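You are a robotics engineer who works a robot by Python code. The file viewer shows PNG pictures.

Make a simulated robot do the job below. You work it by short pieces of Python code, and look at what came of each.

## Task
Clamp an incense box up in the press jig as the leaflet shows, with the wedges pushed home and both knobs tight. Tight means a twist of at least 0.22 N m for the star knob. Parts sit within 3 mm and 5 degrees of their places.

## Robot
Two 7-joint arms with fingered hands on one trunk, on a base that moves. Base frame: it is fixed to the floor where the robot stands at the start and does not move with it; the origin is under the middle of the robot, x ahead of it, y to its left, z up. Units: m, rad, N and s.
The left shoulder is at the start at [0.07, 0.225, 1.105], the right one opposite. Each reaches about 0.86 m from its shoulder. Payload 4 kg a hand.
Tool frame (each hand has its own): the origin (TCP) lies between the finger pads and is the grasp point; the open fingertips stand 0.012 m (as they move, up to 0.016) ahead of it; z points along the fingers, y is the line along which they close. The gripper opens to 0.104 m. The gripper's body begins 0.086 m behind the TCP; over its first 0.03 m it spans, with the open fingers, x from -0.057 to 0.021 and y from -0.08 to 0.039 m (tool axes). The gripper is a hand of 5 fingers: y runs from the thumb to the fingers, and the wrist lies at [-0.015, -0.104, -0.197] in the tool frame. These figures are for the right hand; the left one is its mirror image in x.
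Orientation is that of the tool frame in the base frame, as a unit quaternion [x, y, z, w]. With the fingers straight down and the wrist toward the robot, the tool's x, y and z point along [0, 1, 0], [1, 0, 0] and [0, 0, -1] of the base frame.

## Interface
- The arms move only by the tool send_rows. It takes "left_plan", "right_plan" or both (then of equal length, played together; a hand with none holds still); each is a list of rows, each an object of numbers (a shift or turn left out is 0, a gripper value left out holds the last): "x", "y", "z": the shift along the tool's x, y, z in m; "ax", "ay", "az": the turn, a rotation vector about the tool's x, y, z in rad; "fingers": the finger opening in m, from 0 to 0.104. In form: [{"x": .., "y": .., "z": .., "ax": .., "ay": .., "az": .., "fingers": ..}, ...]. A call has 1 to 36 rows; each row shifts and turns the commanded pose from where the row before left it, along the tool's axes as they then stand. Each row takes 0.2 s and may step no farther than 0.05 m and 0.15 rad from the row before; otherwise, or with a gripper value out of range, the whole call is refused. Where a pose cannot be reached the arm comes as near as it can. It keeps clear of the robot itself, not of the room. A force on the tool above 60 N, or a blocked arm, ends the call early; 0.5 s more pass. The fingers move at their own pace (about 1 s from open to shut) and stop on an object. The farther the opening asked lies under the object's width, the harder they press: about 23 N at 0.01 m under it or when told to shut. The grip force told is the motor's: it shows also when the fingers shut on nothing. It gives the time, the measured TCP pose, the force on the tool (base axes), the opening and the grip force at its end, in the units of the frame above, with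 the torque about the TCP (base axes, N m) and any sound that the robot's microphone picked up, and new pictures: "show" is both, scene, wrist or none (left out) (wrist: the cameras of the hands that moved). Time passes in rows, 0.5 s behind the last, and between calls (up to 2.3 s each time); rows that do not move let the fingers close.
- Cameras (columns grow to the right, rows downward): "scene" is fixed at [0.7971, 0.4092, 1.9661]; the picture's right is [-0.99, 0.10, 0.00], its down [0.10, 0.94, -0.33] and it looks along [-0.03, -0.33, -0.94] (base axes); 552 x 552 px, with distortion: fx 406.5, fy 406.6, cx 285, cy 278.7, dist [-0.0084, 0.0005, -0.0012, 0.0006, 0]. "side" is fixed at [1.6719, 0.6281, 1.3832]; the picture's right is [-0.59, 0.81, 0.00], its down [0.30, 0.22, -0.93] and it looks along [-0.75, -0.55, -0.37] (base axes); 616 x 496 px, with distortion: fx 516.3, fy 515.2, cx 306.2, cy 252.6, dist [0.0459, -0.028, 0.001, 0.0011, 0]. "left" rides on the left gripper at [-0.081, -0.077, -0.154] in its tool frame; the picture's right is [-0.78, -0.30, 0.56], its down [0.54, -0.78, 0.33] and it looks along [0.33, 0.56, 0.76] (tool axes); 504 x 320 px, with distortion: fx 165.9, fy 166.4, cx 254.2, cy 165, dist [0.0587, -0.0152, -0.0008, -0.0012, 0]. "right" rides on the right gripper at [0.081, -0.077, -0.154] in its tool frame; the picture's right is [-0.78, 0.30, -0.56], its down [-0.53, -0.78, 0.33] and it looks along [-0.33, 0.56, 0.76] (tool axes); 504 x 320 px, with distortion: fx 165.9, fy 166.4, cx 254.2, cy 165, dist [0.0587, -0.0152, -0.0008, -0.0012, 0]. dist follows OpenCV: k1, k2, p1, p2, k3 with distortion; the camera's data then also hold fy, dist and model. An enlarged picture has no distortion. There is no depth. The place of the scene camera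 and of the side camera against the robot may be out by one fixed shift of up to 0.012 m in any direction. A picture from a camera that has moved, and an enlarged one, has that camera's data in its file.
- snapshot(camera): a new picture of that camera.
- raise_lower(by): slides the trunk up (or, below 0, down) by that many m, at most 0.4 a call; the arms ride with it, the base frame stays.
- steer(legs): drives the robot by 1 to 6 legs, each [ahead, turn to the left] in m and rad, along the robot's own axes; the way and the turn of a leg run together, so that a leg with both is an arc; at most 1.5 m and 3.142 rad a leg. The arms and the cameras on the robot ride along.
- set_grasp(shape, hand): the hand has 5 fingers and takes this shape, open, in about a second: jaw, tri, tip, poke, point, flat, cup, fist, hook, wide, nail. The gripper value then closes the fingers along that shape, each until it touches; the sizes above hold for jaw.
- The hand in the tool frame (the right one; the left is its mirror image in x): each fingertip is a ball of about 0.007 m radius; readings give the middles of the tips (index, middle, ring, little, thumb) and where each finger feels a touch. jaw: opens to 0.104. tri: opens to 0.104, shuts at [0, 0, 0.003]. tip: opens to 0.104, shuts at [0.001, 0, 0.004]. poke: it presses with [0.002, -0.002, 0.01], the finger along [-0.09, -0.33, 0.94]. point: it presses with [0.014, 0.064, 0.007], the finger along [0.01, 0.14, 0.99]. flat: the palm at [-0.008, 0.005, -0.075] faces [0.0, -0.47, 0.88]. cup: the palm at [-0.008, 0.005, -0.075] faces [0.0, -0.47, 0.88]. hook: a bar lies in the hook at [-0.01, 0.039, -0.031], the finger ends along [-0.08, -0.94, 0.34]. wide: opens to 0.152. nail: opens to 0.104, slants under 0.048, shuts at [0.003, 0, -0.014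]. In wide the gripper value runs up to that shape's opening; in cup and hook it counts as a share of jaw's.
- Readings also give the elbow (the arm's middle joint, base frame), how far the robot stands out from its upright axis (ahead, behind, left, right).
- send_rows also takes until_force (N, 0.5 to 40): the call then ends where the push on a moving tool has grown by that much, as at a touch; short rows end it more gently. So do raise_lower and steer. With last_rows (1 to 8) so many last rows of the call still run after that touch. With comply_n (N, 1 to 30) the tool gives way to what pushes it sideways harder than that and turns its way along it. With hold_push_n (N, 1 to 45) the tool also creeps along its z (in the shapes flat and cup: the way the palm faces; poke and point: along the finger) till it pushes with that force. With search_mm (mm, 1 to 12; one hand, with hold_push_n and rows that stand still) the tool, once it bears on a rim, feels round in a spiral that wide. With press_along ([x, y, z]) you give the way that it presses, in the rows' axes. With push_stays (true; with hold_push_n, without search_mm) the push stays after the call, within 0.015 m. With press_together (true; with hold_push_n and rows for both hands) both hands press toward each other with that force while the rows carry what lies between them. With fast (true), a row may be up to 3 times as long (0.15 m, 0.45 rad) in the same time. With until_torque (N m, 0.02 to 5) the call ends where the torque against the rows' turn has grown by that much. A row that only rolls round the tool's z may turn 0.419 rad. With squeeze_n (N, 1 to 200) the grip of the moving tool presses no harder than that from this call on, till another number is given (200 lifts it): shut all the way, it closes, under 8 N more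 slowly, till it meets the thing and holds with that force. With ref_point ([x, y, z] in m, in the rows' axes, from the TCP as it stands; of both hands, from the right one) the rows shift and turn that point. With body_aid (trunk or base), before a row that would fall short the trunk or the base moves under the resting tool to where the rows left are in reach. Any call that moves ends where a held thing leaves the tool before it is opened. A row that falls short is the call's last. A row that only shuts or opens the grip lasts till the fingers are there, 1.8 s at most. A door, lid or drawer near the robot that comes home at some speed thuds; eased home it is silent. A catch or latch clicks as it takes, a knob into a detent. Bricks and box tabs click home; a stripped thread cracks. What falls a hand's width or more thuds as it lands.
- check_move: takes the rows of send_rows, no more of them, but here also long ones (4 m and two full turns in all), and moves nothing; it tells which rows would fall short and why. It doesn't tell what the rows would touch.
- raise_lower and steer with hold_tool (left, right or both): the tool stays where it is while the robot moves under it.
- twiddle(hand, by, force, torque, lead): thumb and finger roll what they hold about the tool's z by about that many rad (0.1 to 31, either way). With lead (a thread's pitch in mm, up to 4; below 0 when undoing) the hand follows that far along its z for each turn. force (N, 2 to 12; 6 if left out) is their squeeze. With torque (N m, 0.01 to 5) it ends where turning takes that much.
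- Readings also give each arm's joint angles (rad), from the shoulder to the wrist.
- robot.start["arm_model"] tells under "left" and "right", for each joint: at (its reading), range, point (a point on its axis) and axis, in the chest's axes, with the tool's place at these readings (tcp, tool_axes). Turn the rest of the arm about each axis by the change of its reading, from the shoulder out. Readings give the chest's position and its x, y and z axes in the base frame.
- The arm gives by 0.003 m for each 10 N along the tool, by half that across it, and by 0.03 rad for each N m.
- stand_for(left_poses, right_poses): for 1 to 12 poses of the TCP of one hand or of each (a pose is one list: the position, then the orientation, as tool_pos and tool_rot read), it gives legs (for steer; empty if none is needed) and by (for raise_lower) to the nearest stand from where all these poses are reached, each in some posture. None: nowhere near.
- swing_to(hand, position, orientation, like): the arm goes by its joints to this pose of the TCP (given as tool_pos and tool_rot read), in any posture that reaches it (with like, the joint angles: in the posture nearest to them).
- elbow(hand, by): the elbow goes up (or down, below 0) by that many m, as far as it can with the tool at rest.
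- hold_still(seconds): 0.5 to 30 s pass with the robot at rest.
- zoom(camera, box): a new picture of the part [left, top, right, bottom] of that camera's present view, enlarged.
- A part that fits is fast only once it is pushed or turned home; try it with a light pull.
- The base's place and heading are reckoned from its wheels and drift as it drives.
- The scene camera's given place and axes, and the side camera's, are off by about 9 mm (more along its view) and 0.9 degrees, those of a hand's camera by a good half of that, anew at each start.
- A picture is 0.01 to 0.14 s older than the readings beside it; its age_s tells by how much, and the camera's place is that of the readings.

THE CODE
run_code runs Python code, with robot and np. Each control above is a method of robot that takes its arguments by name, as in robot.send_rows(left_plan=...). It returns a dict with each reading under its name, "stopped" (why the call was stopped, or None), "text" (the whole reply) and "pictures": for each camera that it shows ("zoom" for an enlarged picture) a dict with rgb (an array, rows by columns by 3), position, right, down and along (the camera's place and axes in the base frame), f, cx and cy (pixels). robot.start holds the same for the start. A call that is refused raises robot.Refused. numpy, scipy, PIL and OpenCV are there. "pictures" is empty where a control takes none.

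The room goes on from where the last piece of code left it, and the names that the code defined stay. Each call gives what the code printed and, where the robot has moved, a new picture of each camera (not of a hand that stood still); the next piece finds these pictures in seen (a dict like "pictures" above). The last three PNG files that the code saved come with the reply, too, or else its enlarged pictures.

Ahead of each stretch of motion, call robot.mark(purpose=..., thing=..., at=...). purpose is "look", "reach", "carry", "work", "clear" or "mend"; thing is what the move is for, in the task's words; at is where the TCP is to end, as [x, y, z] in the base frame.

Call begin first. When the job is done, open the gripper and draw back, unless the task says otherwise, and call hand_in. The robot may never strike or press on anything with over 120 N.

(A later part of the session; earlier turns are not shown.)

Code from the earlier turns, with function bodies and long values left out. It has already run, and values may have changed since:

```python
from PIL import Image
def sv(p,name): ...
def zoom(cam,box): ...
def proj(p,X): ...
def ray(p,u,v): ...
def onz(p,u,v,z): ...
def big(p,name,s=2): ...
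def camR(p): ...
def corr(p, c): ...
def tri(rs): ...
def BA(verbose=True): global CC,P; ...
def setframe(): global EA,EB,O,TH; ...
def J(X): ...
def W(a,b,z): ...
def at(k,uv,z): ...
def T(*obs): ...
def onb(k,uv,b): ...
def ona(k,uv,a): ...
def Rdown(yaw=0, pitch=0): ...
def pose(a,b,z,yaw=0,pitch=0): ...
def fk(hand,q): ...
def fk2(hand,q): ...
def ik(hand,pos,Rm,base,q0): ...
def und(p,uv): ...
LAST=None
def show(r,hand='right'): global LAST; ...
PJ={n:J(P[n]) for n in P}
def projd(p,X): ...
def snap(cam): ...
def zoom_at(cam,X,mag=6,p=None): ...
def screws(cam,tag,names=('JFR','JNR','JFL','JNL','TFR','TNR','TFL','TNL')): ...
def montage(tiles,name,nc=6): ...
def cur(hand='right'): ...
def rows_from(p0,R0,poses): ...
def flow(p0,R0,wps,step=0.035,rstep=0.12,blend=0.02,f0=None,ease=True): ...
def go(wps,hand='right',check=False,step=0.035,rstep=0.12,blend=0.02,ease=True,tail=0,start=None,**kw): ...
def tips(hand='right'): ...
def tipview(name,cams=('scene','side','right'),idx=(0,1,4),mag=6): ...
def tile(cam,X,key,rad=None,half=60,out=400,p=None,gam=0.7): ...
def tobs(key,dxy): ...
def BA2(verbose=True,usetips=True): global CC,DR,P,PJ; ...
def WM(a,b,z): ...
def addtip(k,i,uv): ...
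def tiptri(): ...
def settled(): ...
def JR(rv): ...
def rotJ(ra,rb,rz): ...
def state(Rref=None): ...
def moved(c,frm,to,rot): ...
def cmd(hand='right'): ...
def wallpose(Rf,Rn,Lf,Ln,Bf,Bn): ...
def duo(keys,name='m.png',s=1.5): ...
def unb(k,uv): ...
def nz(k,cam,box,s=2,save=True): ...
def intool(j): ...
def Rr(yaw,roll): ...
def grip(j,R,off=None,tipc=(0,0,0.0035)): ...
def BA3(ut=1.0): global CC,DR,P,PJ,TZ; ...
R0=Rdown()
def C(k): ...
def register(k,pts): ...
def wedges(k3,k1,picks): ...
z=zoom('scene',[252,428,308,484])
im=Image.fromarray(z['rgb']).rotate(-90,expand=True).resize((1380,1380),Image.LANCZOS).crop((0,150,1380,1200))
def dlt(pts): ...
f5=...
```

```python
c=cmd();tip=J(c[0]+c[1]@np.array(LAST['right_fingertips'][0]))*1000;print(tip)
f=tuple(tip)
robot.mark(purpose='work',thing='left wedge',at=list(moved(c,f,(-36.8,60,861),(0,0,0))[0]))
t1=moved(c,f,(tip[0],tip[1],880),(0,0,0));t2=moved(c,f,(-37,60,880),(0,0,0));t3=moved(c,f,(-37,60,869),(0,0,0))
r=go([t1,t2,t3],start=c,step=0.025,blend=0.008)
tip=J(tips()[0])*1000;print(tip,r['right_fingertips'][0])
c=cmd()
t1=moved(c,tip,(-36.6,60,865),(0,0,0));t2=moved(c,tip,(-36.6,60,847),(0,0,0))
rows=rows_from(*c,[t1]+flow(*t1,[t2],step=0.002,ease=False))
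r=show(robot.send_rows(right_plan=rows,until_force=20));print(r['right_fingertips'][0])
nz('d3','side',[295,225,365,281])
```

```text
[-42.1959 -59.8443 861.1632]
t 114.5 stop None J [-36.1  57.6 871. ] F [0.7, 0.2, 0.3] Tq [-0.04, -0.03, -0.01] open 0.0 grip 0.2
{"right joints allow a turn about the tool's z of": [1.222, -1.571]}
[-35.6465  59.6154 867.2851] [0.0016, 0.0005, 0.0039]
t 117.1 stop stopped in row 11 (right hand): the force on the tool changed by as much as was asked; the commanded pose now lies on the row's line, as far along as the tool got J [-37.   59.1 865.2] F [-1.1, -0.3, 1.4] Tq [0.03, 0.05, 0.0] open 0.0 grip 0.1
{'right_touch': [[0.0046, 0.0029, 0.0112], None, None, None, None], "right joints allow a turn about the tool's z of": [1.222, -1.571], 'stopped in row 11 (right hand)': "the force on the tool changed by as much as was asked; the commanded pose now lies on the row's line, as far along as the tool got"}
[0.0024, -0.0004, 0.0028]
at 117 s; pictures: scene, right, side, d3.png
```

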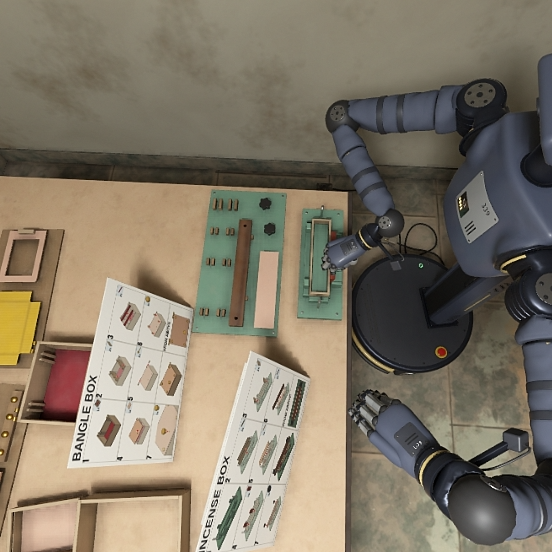

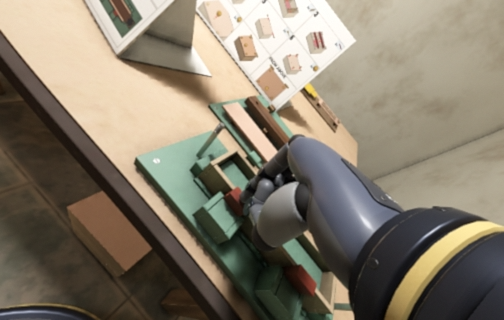

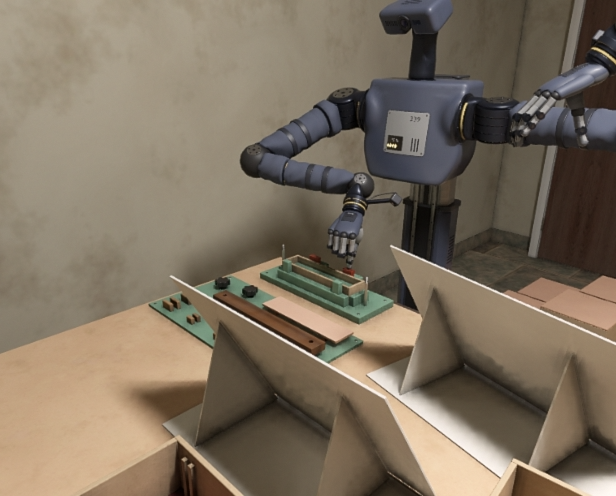

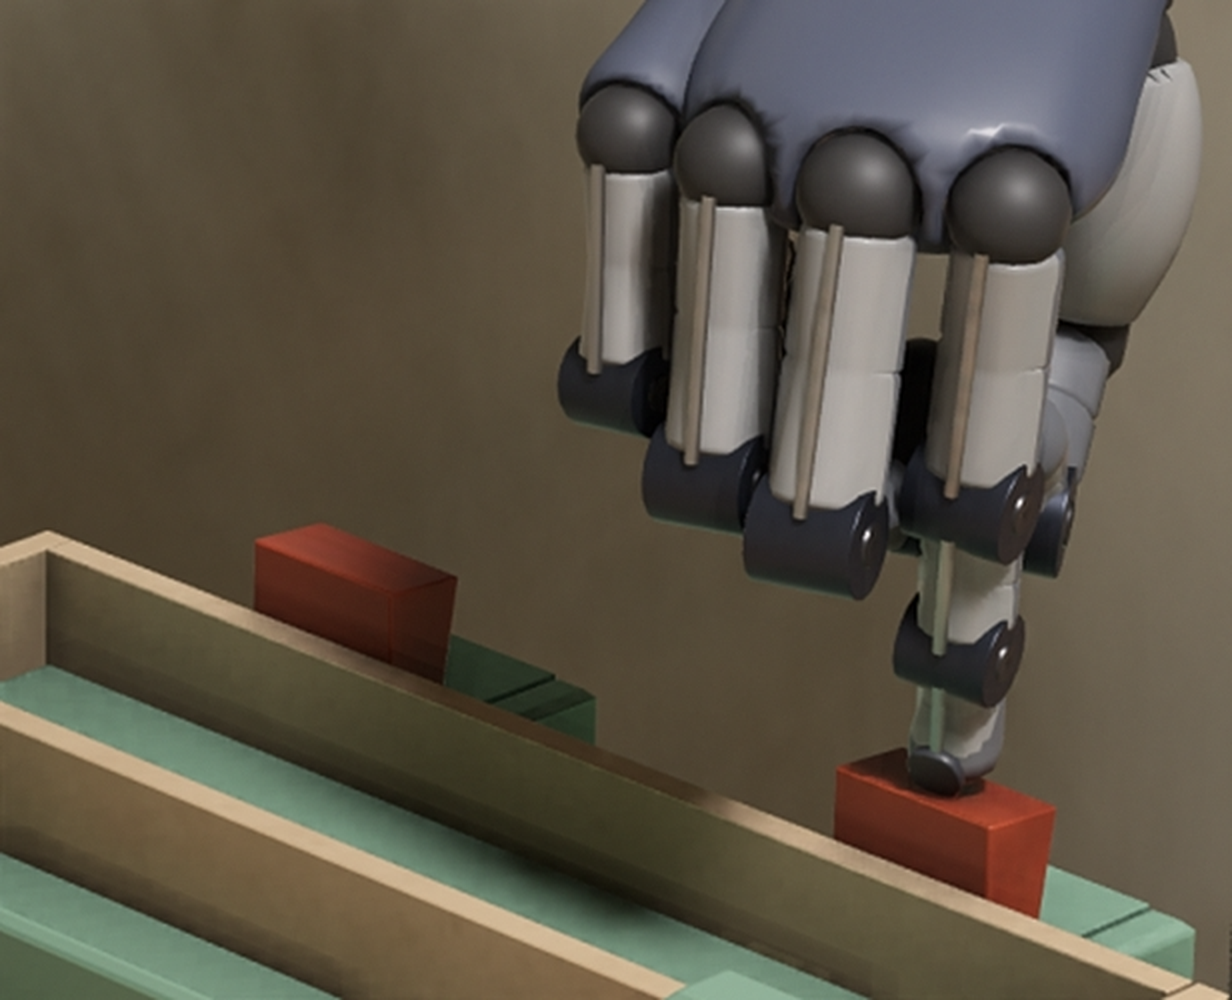

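```python
print('R',ona('d3',(390,595),-.0294),'L',ona('d3',(988,827),-.0294))
PC=np.mean([PJ[n] for n in('PFL','PFR','PNL','PNR')],0)*1000;print(PC,[(PJ[n]*1000).round(1) for n in('PFL','PFR','PNL','PNR')],onb('sj',(836,937),PJ['PNL'][1]))
c=cmd()
robot.mark(purpose='clear',thing='wedges',at=list(WM(20,75,900)))
r=go([(c[0]+[0,0,.025],c[1]),(WM(20,75,900),Rdown(np.radians(15),0.12))],start=c,step=0.03,blend=0.012)
gP=grip((PC[0],PC[1],803.0),R0)
robot.mark(purpose='reach',thing='panel',at=list(gP))
r=show(robot.set_grasp(shape='tri',hand='right'))
c=cmd()
r=go([(gP+[0,0,.085],R0,0.067),(gP+[0,0,.02],R0,0.067)],start=c,step=0.03,blend=0.02)
c,s=state()
print(r['right_fingertips'],[(J(t)*1000).round(1) for t in tips()[[0,1,4]]])
tipview('b',cams=('side',),idx=(0,1,4))
```

```text
R [-29.4 -45.2 855. ] L [-29.4  74.9 854.8]
[154.8018  99.8    805.2581] [array([183.7, 219.7, 805.2]), array([183.6, -19.8, 805.2]), array([125.9, 219.3, 805.2]), array([125.9, -19.9, 805.3])] [125.5 219.3 799.8]
t 118.6 stop None J [ 21.4  75.9 899.5] F [0.7, -1.0, -0.5] Tq [0.03, 0.0, 0.02] open 0.0 grip 0.1
{"right joints allow a turn about the tool's z of": [1.396, -1.222]}
t 119.5 stop None J [ 20.8  76.  899.1] F [0.0, -0.3, -0.2] Tq [-0.01, -0.02, -0.02] open 0.0969 grip 0.0
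t 122.3 stop None J [152.8  98.3 824.2] F [-0.7, -0.8, 0.3] Tq [-0.02, -0.05, 0.0] open 0.0683 grip 0.1
{"right joints allow a turn about the tool's z of": [1.222, -2.094]}
cmd [154.6  99.1 824.9] [0. 0. 0.]
now [153.5 100.2 825.1] [ 0.0029 -0.0022 -0.0004]
[[0.0093, 0.0408, 0.0043], [-0.0096, 0.04, 0.0035], [-0.0254, -0.0069, -0.0553], [-0.0366, -0.0089, -0.0619], [0.0005, -0.0417, 0.0029]] [array([193.6, 107.7, 819.9]), array([192.9,  88.8, 820.7]), array([111.1,  98.7, 821.3])]
side 0 [542.6 579.2] 37.8
side 1 [476.5 538.9] 37.3
side 4 [819.7 414.6] 35.9
at 122 s; pictures: scene, right, side, bside.png
```

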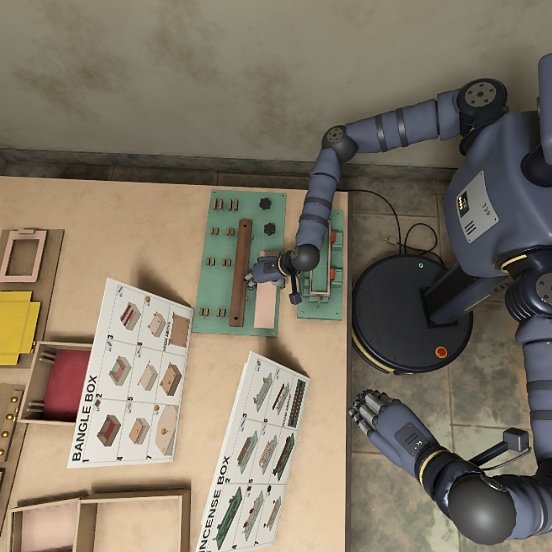

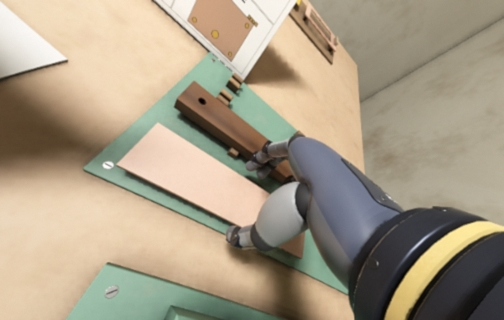

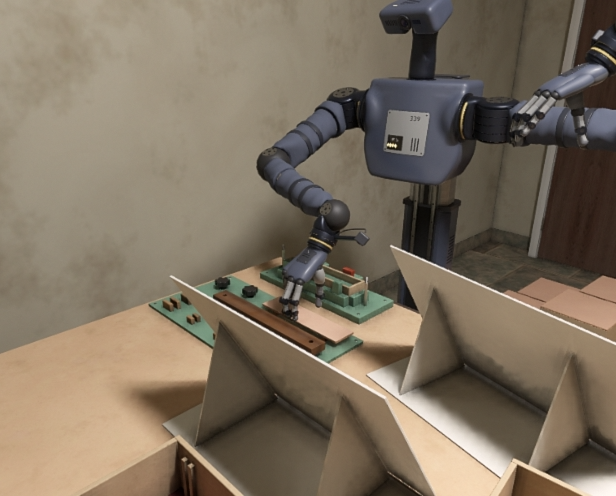

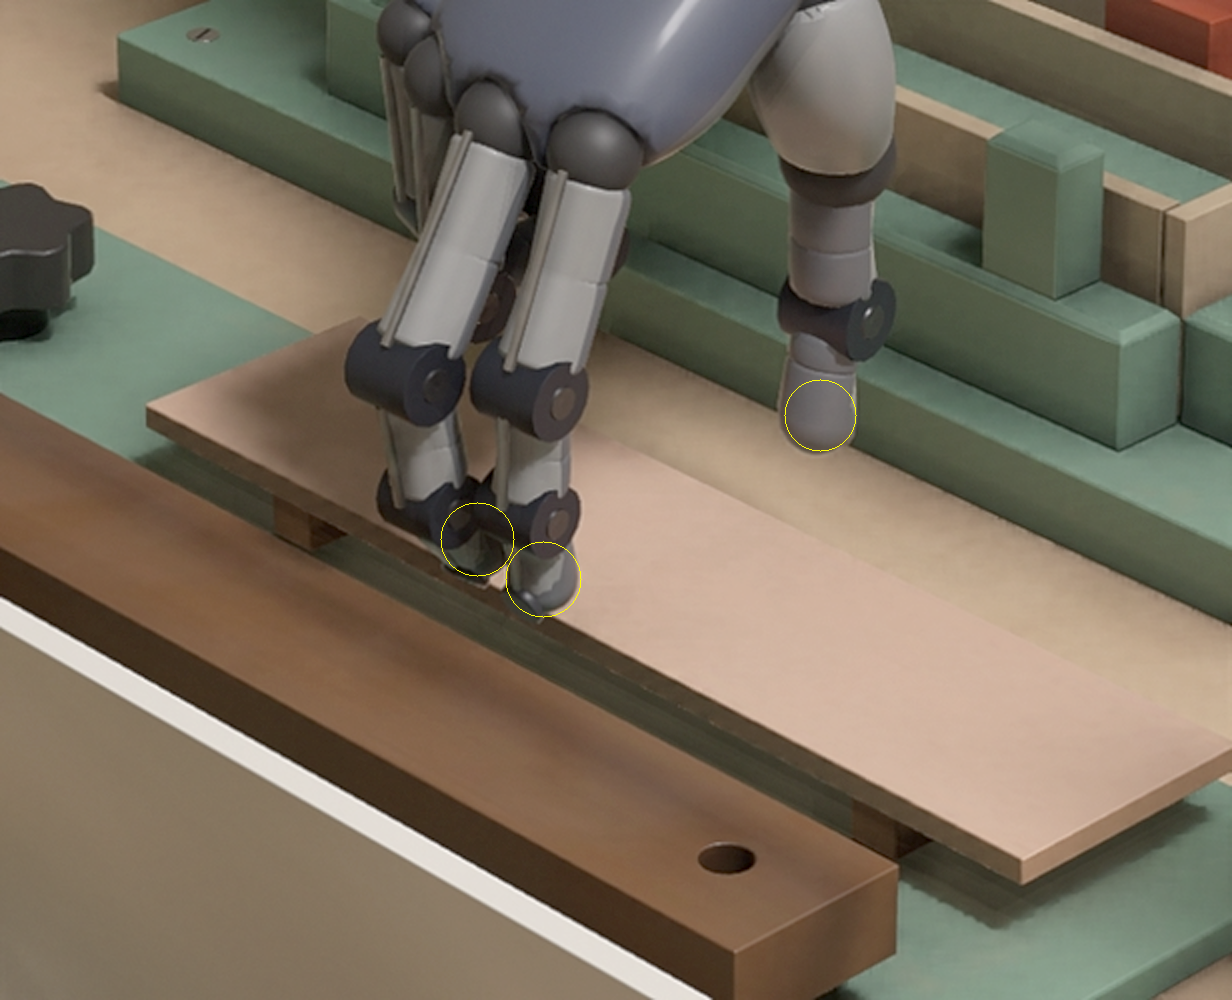

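```python
t=moved(c,(152.6,98.9,821.0),(154.8,99.6,802.4),(0,0,0))
r=go([t],start=c,step=0.01)
print([(J(t)*1000).round(1) for t in tips()[[0,1,4]]])
r=show(robot.send_rows(right_plan=[{'fingers':0.04}],squeeze_n=12))
p,R=cur();print([(J(p+R@np.array(t))*1000).round(1) for t in r.get('right_touch',[]) if t is not None],[(J(t)*1000).round(1) for t in tips()[[0,1,4]]])
tipview('b',cams=('side',),idx=(0,1,4))
```

```text
t 123.4 stop None J [155.6  99.6 806. ] F [-0.6, 0.1, -0.5] Tq [0.0, -0.06, -0.02] open 0.0682 grip 0.0
{'right_touch': [None, [-0.0082, 0.0605, -0.0118], None, None, None], "right joints allow a turn about the tool's z of": [1.047, -1.047]}
[array([196.4, 109. , 801.9]), array([195.6,  90.1, 802.5]), array([113.9,  99.9, 803. ])]
t 124.7 stop None J [155.8  99.4 805.8] F [-0.7, 0.6, 0.4] Tq [-0.03, 0.02, 0.0] open 0.0517 grip 12.0
{'left_mean force': [-0.07, 0.05, -0.25], 'right_mean force': [-0.25, -0.1, 0.07], 'right_touch': [[0.0092, 0.0278, 0.0043], [-0.008, 0.0278, 0.0042], None, None, [-0.0003, -0.0308, 0.0028]], "right joints allow a turn about the tool's z of": [1.047, -1.047]}
[array([183.6, 108.7, 801.6]), array([183.6,  91.5, 801.6]), array([125. ,  99. , 802.9])] [array([188.9, 108.4, 801.3]), array([188.3,  91.8, 802.3]), array([120.9,  99.4, 802.5])]
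side 0 [563.8 564.5] 37.5
side 1 [505.6 527.5] 37.1
side 4 [785.9 422.5] 35.9
at 125 s; pictures: scene, right, side, bside.png
```

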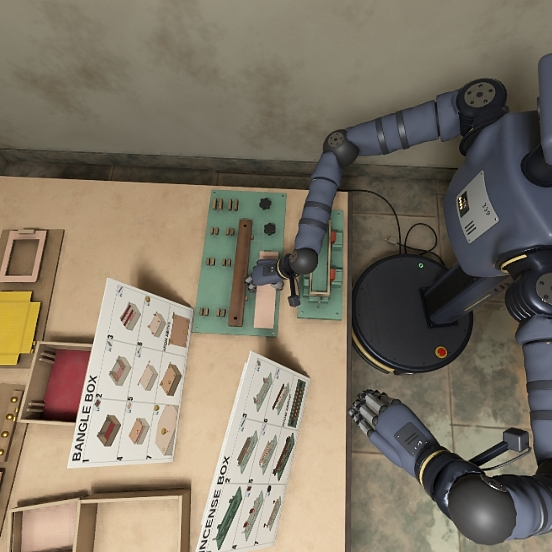

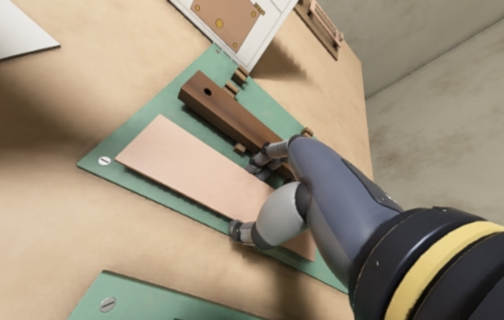

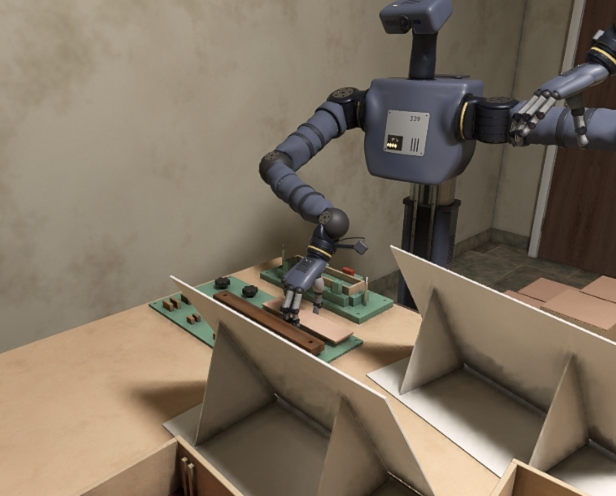

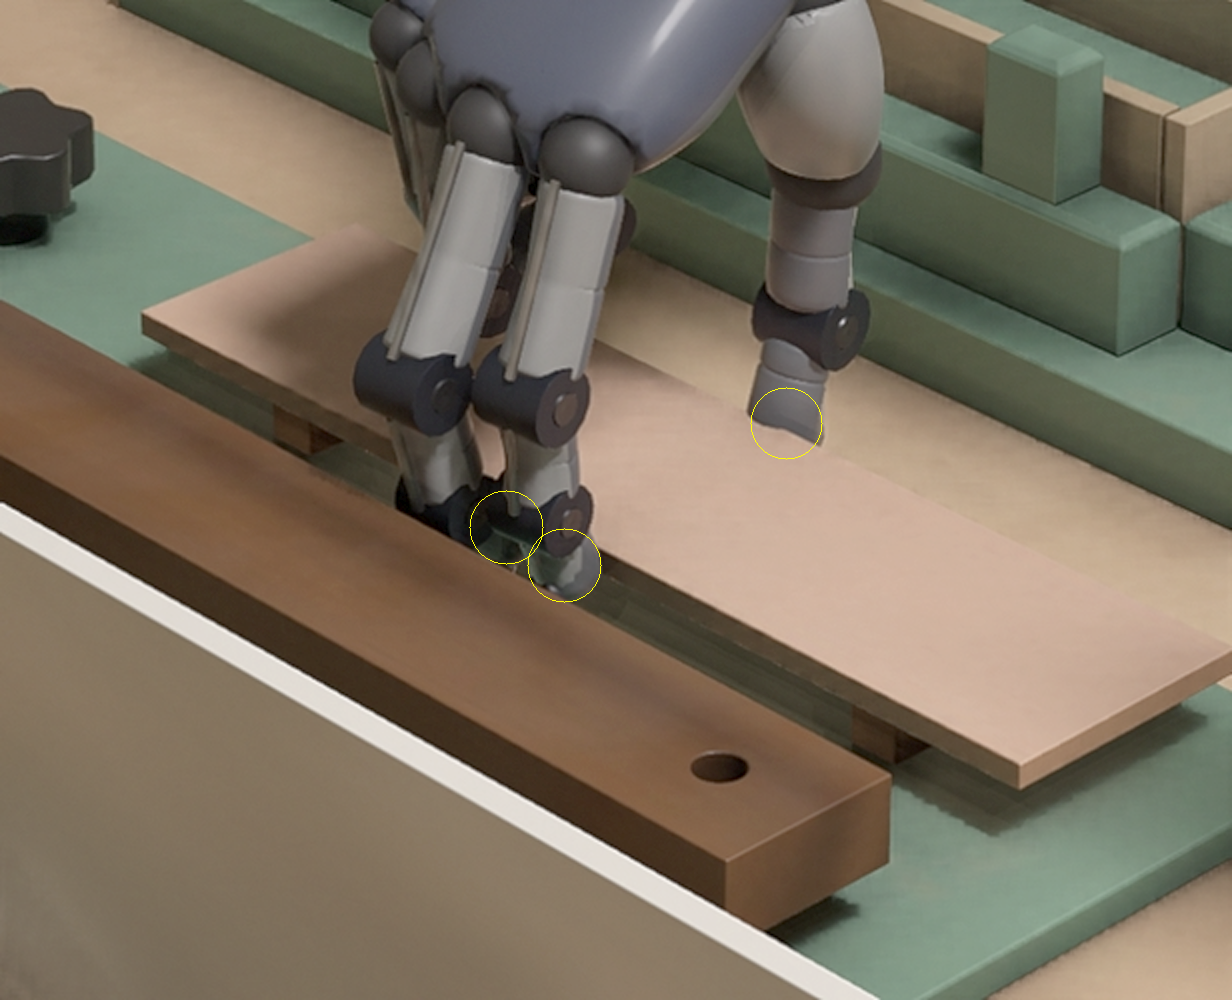

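```python
c=cmd();f=(154.5,99.8,802.5)
robot.mark(purpose='carry',thing='panel',at=list(moved(c,f,(0,0,846.4),(0,0,0))[0]))
r=go([moved(c,f,(154,99.8,870),(0,0,0)),moved(c,f,(70,10,888),(0,0,0)),moved(c,f,(1,0,886),(0,0,0)),moved(c,f,(1,0,864),(0,0,0))],start=c,step=0.028,blend=0.018)
c,s=state()
nz('d1','scene',[295,200,345,250],save=False);nz('d2','scene',[293,262,343,312],save=False);duo(['d1','d2'],s=1.3);nz('d3','side',[272,228,377,312])
```

```text
t 127.8 stop None J [  4.4  -0.8 867.8] F [-0.6, -0.2, -0.6] Tq [-0.01, -0.01, -0.04] open 0.0517 grip 11.7
{'right_touch': [[0.0086, 0.0274, 0.0038], [-0.0095, 0.0288, 0.0046], None, None, [0.0005, -0.0299, 0.0036]], "right joints allow a turn about the tool's z of": [1.222, -1.396]}
cmd [  4.1  -0.2 868.2] [ 0.     -0.0007  0.    ]
now [  5.2   1.8 867.7] [ 0.0042 -0.0027 -0.0007]
{'d1': 0, 'd2': 718}
at 128 s; pictures: scene, right, side, m.png, d3.png
```

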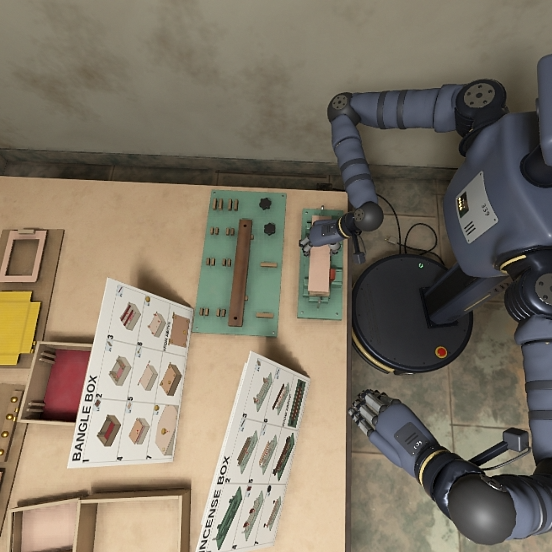

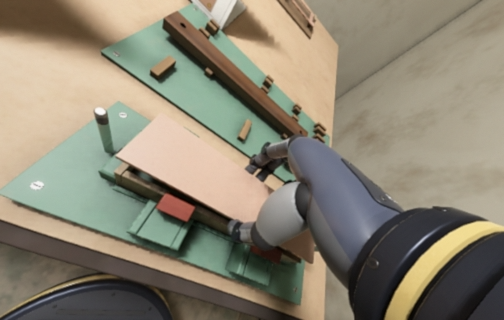

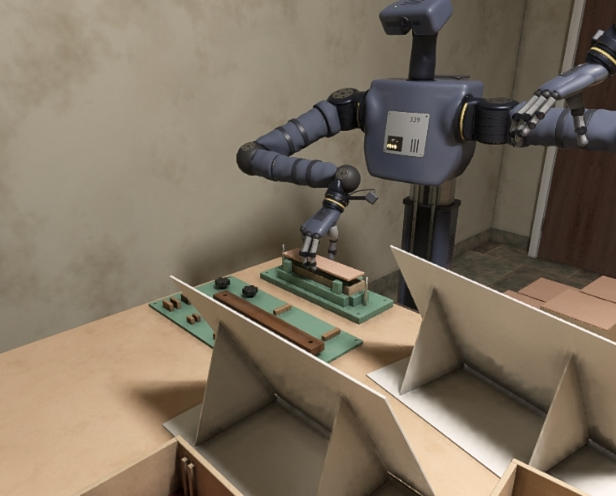

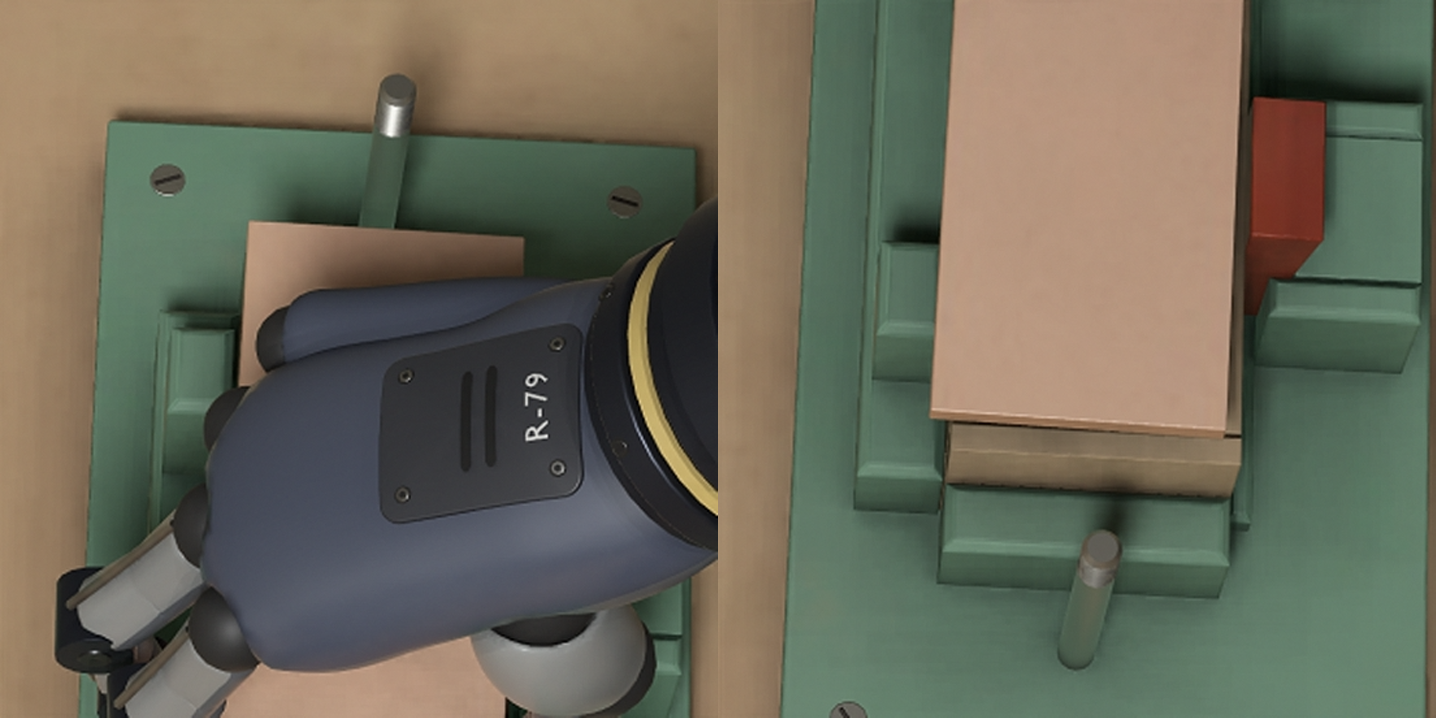

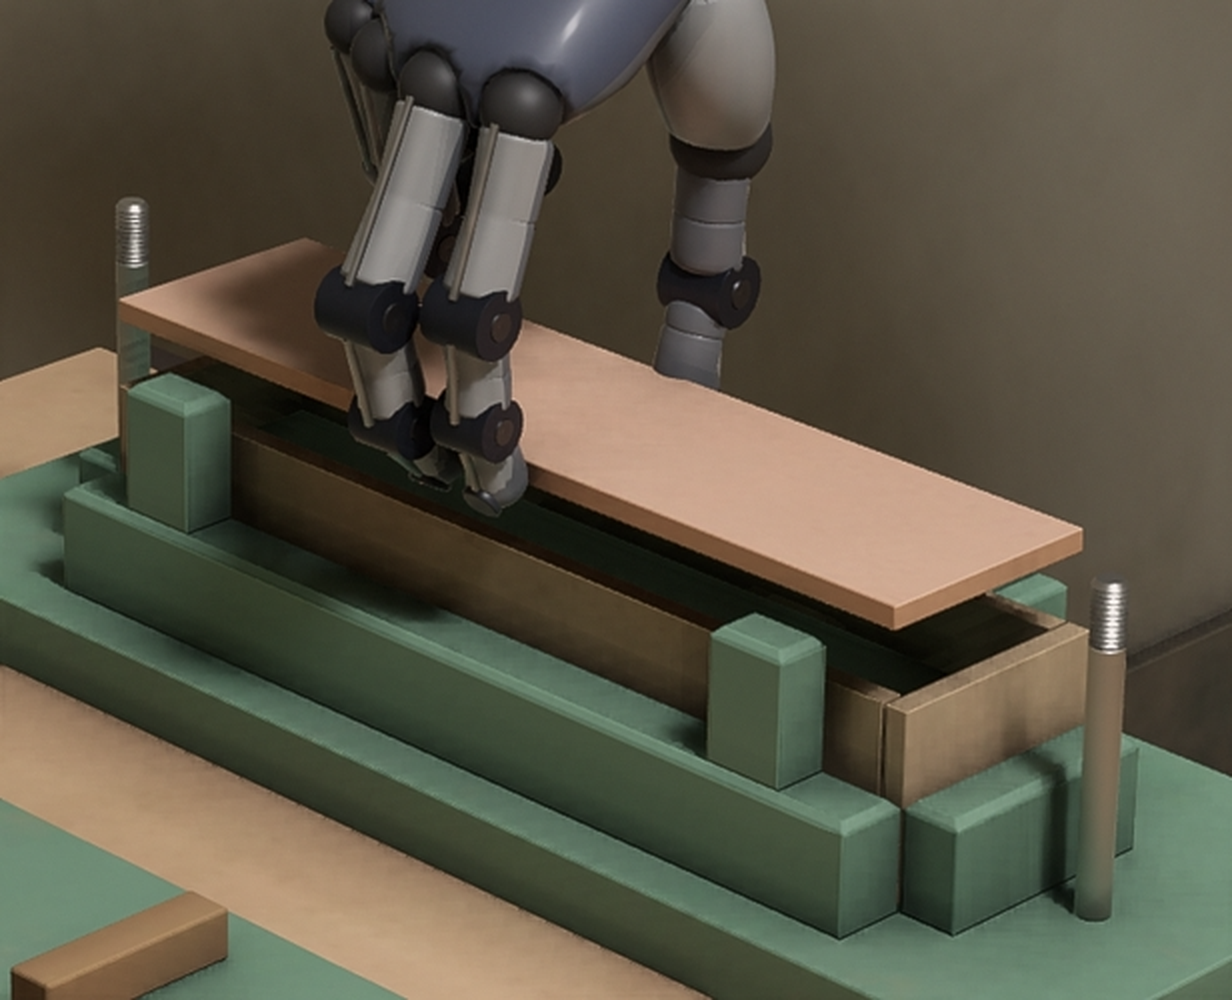

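```python
cs=[T(('d1',(249,222)),('d3',(119,299))),T(('d1',(524,238)),('d3',(303,238))),T(('d2',(931,410)),('d3',(895,608))),T(('d2',(1226,430)),('d3',(1083,529)))]
for q in cs:print(q)
FR,NR,FL,NL=[q[0] for q in cs];ctr=(FR+NR+FL+NL)/4;d=(FL+NL-FR-NR)/2;w=(FL+FR-NL-NR)/2
rot=(-d[2]/d[1],w[2]/w[0],d[0]/d[1]);print(ctr,rot)
```

```text
(array([  29.6, -119.1,  865.7]), array([0.2, 0.2]))
(array([ -28. , -118.6,  865.5]), array([0.4, 0.4]))
(array([ 33.6, 120.2, 868.5]), array([0., 0.]))
(array([-24.1, 121.2, 868.7]), array([0., 0.]))
[  2.775   0.925 867.1  ] (np.float64(-0.012523481527864746), np.float64(0.0), np.float64(0.016489250678355247))
at 128 s; pictures: none, as the robot has not moved
```

```python
t1=moved(c,ctr,(1.0,0,863.5),rot);t2=moved(c,ctr,(1.0,0,857),rot);t3=moved(c,ctr,(0.1,0,852),rot);t4=moved(c,ctr,(0.1,0,848.2),rot)
rows=rows_from(*c,flow(*c,[t1],step=0.003,rstep=0.02,ease=False)+flow(*t1,[t2,t3,t4],step=0.003,blend=0.001,ease=False))
r=show(robot.send_rows(right_plan=rows,until_force=5))
nz('d1','scene',[295,200,345,250],save=False);nz('d2','scene',[293,262,343,312],save=False);duo(['d1','d2'],s=1.3);nz('d3','side',[272,228,377,312])
```

```text
t 129.7 stop None J [  1.4  -1.2 850.7] F [-0.7, 0.8, 2.2] Tq [0.0, 0.02, 0.01] open 0.0514 grip 12.1
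{'right_touch': [[0.0092, 0.028, 0.0038], [-0.0096, 0.0279, 0.0045], None, None, [0.0002, -0.0302, 0.0033]], "right joints allow a turn about the tool's z of": [1.222, -1.396]}
{'d1': 0, 'd2': 718}
at 130 s; pictures: scene, right, side, m.png, d3.png
```

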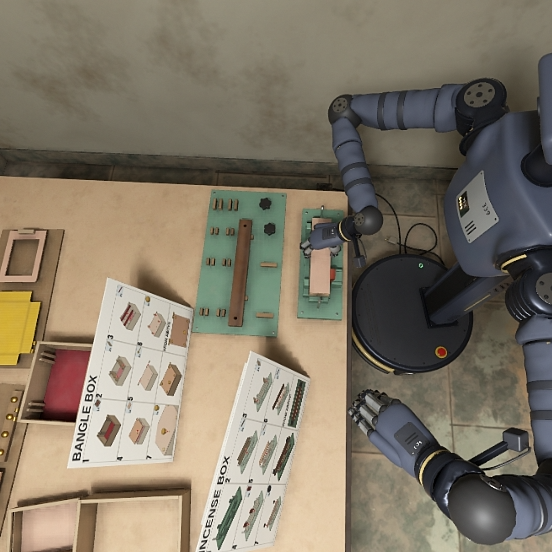

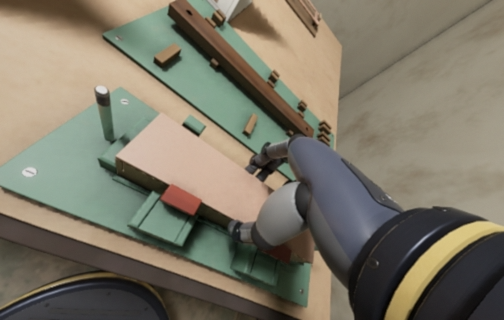

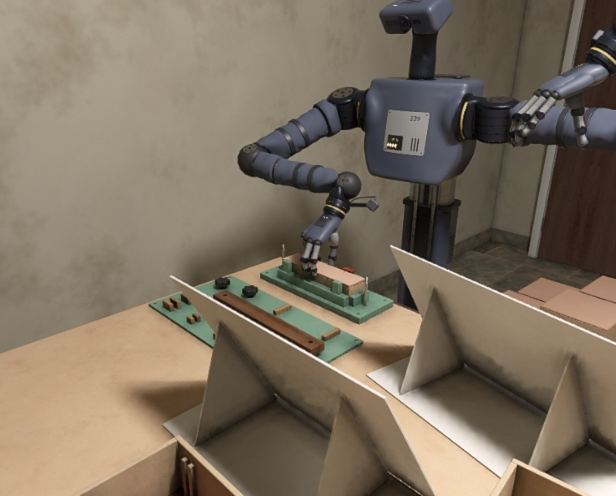

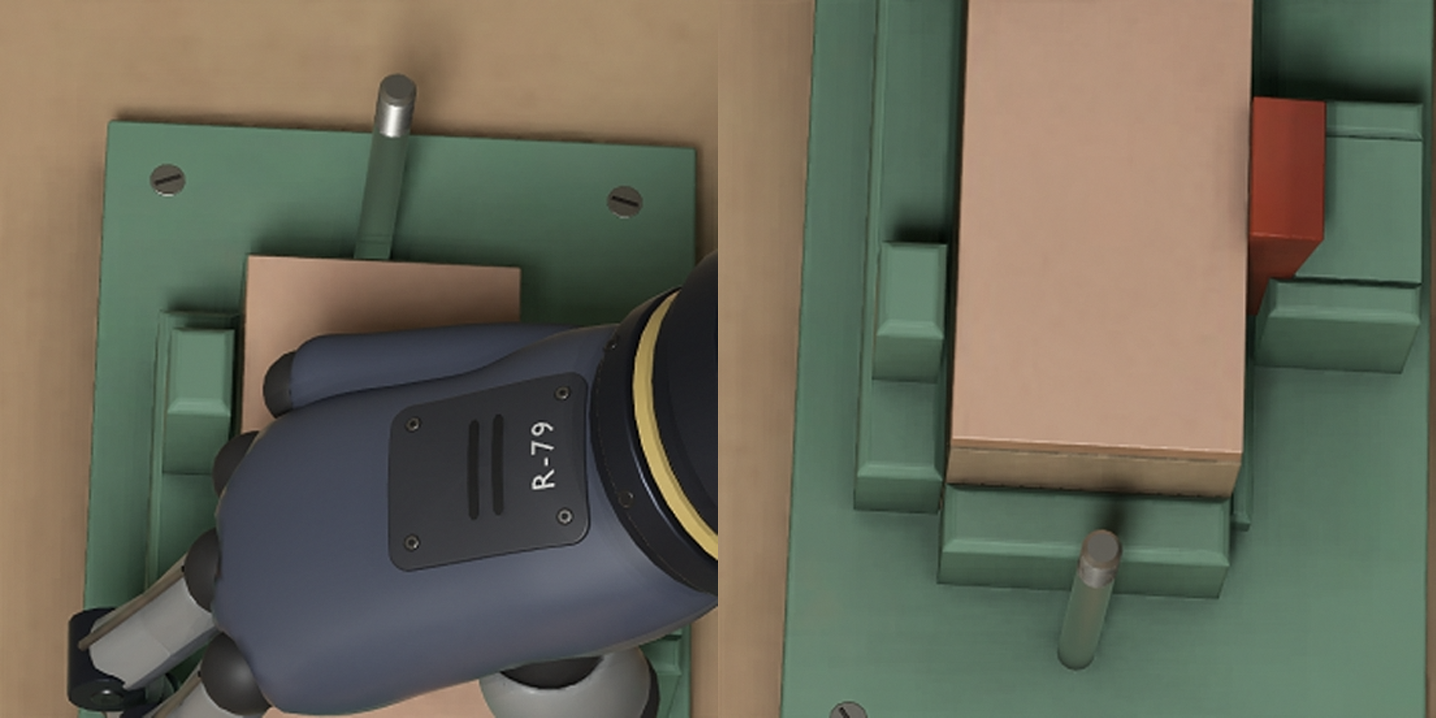

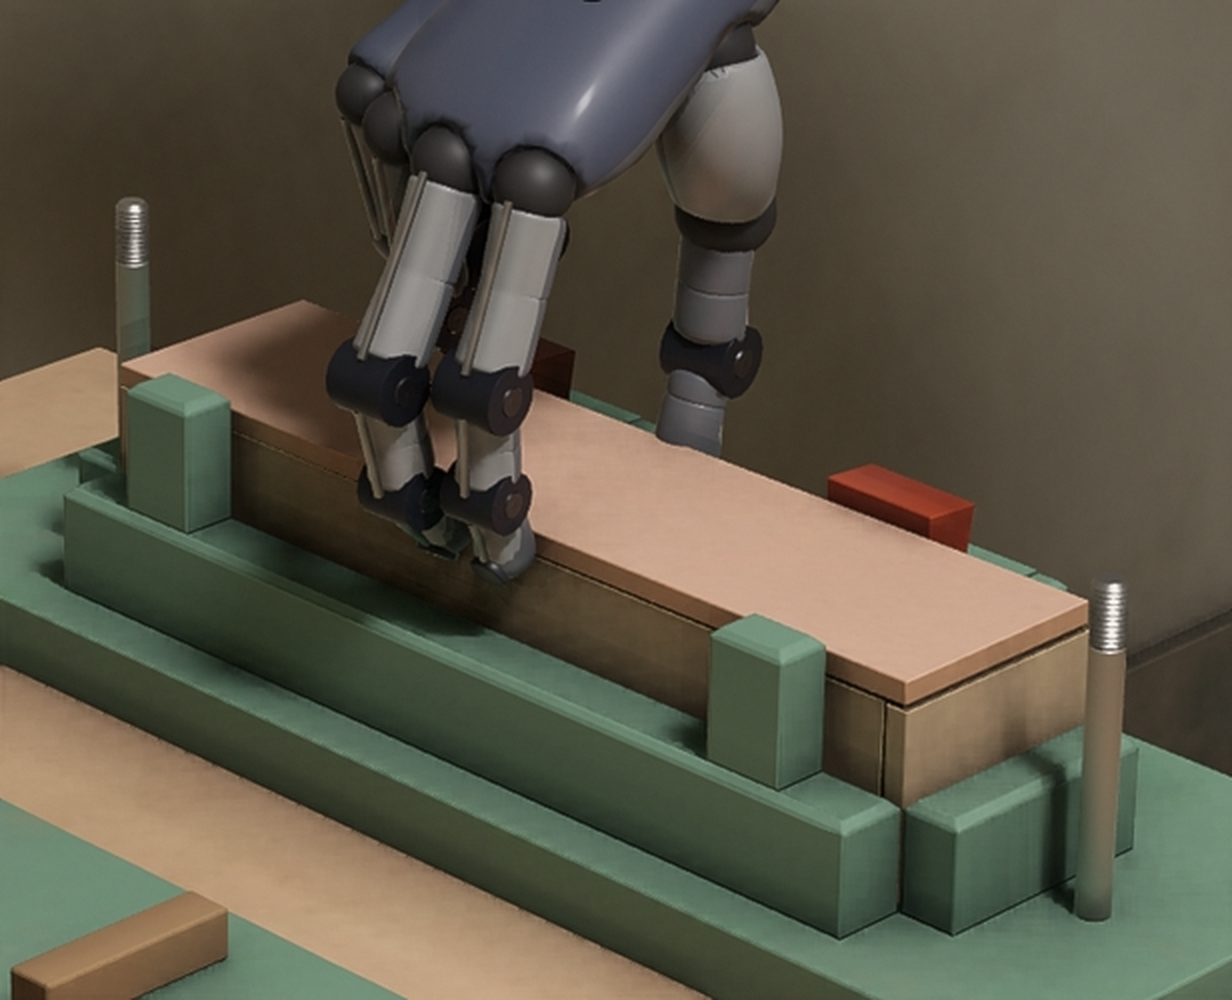

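```python
cs=[T(('d1',(248,255)),('d3',(122,365))),T(('d1',(521,268)),('d3',(303,300))),T(('d2',(951,437)),('d3',(905,683))),T(('d2',(1243,452)),('d3',(1089,603)))]
for q in cs:print(q)
nz('b1','scene',[222,205,272,255],save=False);nz('b2','scene',[212,285,262,335],save=False);duo(['b1','b2'],s=1.3);nz('b3','side',[205,280,335,385])
```

```text
(array([  28.8, -119.8,  849.1]), array([0.1, 0.1]))
(array([ -29. , -120. ,  849.2]), array([0.2, 0.2]))
(array([ 28.9, 119.6, 850.1]), array([0.1, 0.1]))
(array([-29.2, 119.6, 849.7]), array([0.1, 0.1]))
{'b1': 0, 'b2': 718}
at 130 s; pictures: m.png, b3.png
```

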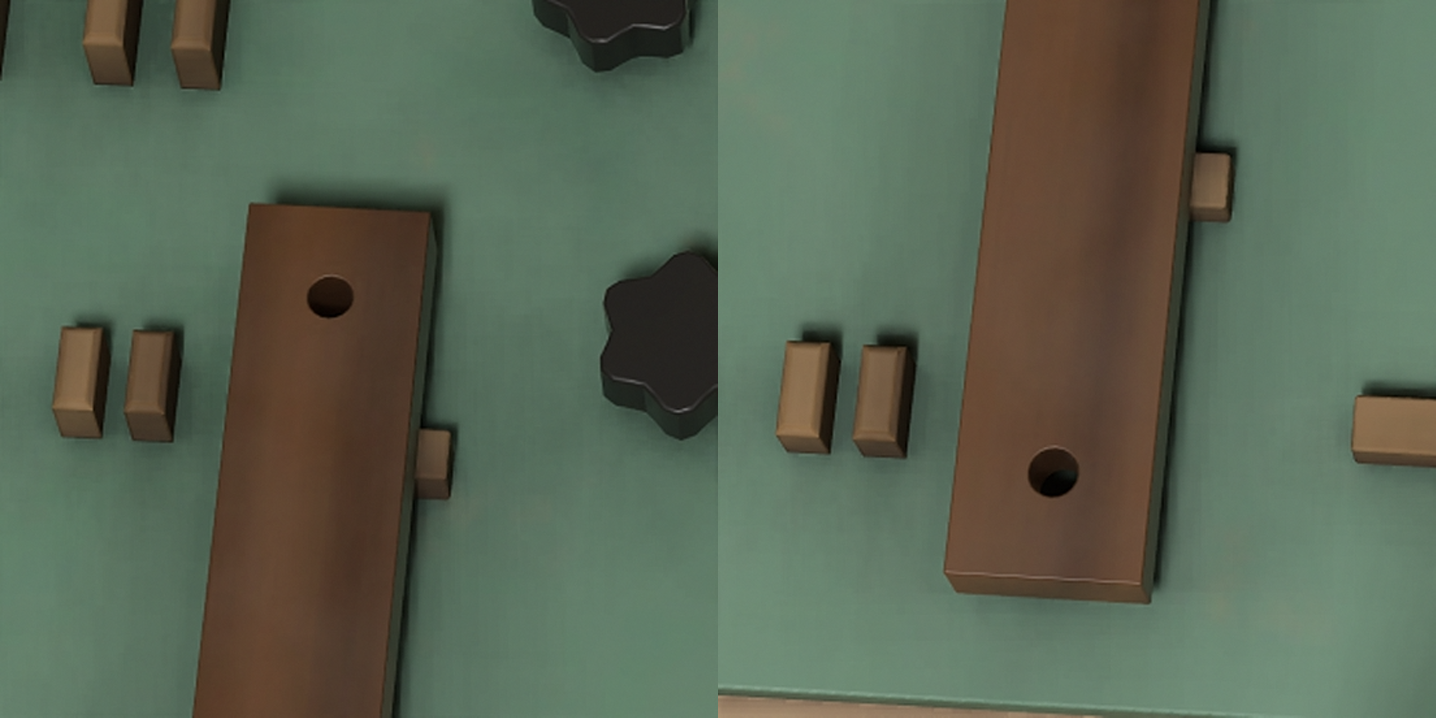

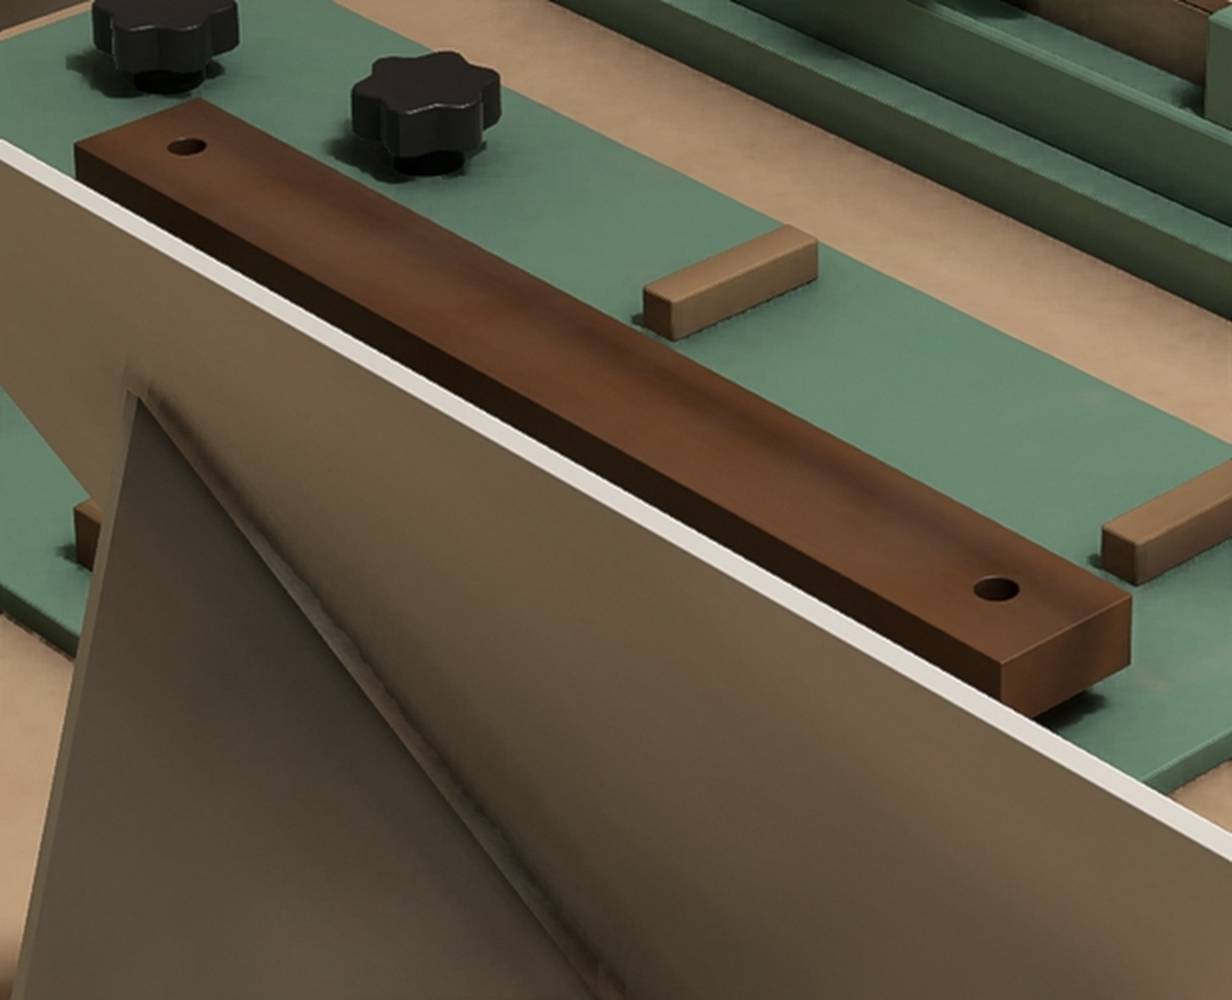

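```python
hR=T(('b1',(330,297)),('b3',(187,146)));hL=T(('b2',(1053,472)),('b3',(996,588)));print(hR,hL,'bottom',T(('b2',(1150,603)),('b3',(1131,664))),'hole dia',at('b2',(1028,472),.818)[0]-at('b2',(1079,472),.818)[0])
hR,hL=hR[0],hL[0];bc=(hR+hL)/2;byaw=-(hL[0]-hR[0])/(hL[1]-hR[1]);print(bc,byaw)
robot.mark(purpose='clear',thing='panel',at=list(WM(2,0,885)))
r=show(robot.send_rows(right_plan=[{'fingers':0.069}]))
c=cmd()
RB=Rdown(byaw);gB=grip((bc[0]+1.0,bc[1]+0.3,811.0),RB)
robot.mark(purpose='reach',thing='clamp bar',at=list(gB))
r=go([(c[0]+[0,0,.04],c[1],0.069),(gB+[0,0,.06],RB,0.054),(gB,RB,0.054)],start=c,step=0.03,blend=0.018)
print([(J(t)*1000).round(1) for t in tips()[[0,1,4]]])
r=show(robot.send_rows(right_plan=[{'fingers':0.0}],squeeze_n=23))
p,R=cur();print([(J(p+R@np.array(t))*1000).round(1) for t in r.get('right_touch',[]) if t is not None])
if all(r['right_touch'][i] is not None for i in (0,1,4)):
    c=cmd();rot=(0,0,-byaw)
    robot.mark(purpose='carry',thing='clamp bar',at=list(moved(c,bc,(0,0,867),rot)[0]))
    r=go([moved(c,bc,(bc[0],bc[1],880),(0,0,0)),moved(c,bc,(90,8,912),rot),moved(c,bc,(-1,0,910),rot),moved(c,bc,(-1,0,901),rot)],start=c,step=0.025,blend=0.018)
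    c,s=state()
    nz('d1','scene',[300,185,345,230],save=False);nz('d2','scene',[297,272,342,317],save=False);duo(['d1','d2'],s=1.3);nz('d3','side',[266,222,382,315])
```

```text
(array([236.4, -97.6, 818. ]), array([0.1, 0.1])) (array([237.3, 198.3, 818. ]), array([0.2, 0.2])) bottom (array([217.6, 220.2, 800.3]), array([0.3, 0.3])) hole dia 10.256239212131845
[236.85  50.35 818.  ] -0.0030415680973301987
t 131.2 stop None J [  1.3  -0.8 849.9] F [-0.5, -0.7, 0.3] Tq [-0.01, -0.03, -0.01] open 0.0696 grip 0.1
{'left_mean force': [-0.09, 0.13, 0.12], 'right_mean force': [0.28, 0.41, 0.52], "right joints allow a turn about the tool's z of": [1.222, -1.396]}
t 134.5 stop None J [239.6  52.1 815.2] F [0.3, 0.1, -0.5] Tq [0.0, 0.01, -0.04] open 0.0538 grip 0.0
{"right joints allow a turn about the tool's z of": [0.873, -1.571]}
[array([273.8,  61.4, 812.1]), array([274. ,  43.2, 811.3]), array([204.6,  52. , 812.2])]
t 136.0 stop None J [239.5  52.4 814.9] F [1.0, -0.3, 0.0] Tq [0.0, -0.02, 0.02] open 0.0326 grip 23.0
{'left_mean force': [0.09, -0.13, -0.09], 'right_mean force': [-0.23, -0.13, 0.01], 'right_touch': [[0.0083, 0.0195, 0.0041], [-0.0089, 0.0185, 0.0041], None, None, [0.0002, -0.0207, 0.0027]], "right joints allow a turn about the tool's z of": [0.873, -1.571]}
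[array([259. ,  60.7, 810.9]), array([258. ,  43.5, 810.9]), array([218.8,  52.6, 812.1])]
t 139.4 stop None J [  1.8  -1.1 896.1] F [0.3, 0.9, -1.8] Tq [-0.03, 0.0, -0.02] open 0.0315 grip 23.2
{'right_touch': [[0.0084, 0.0188, 0.0046], [-0.0095, 0.0191, 0.0044], None, None, [0.0004, -0.0211, 0.003]], "right joints allow a turn about the tool's z of": [1.222, -4.538]}
cmd [  0.5  -0.4 897. ] [ 0.     -0.0007  0.0002]
now [  1.3   0.3 897.9] [ 0.0005 -0.004  -0.0038]
{'d1': 0, 'd2': 718}
at 139 s; pictures: scene, right, side, m.png, d3.png
```

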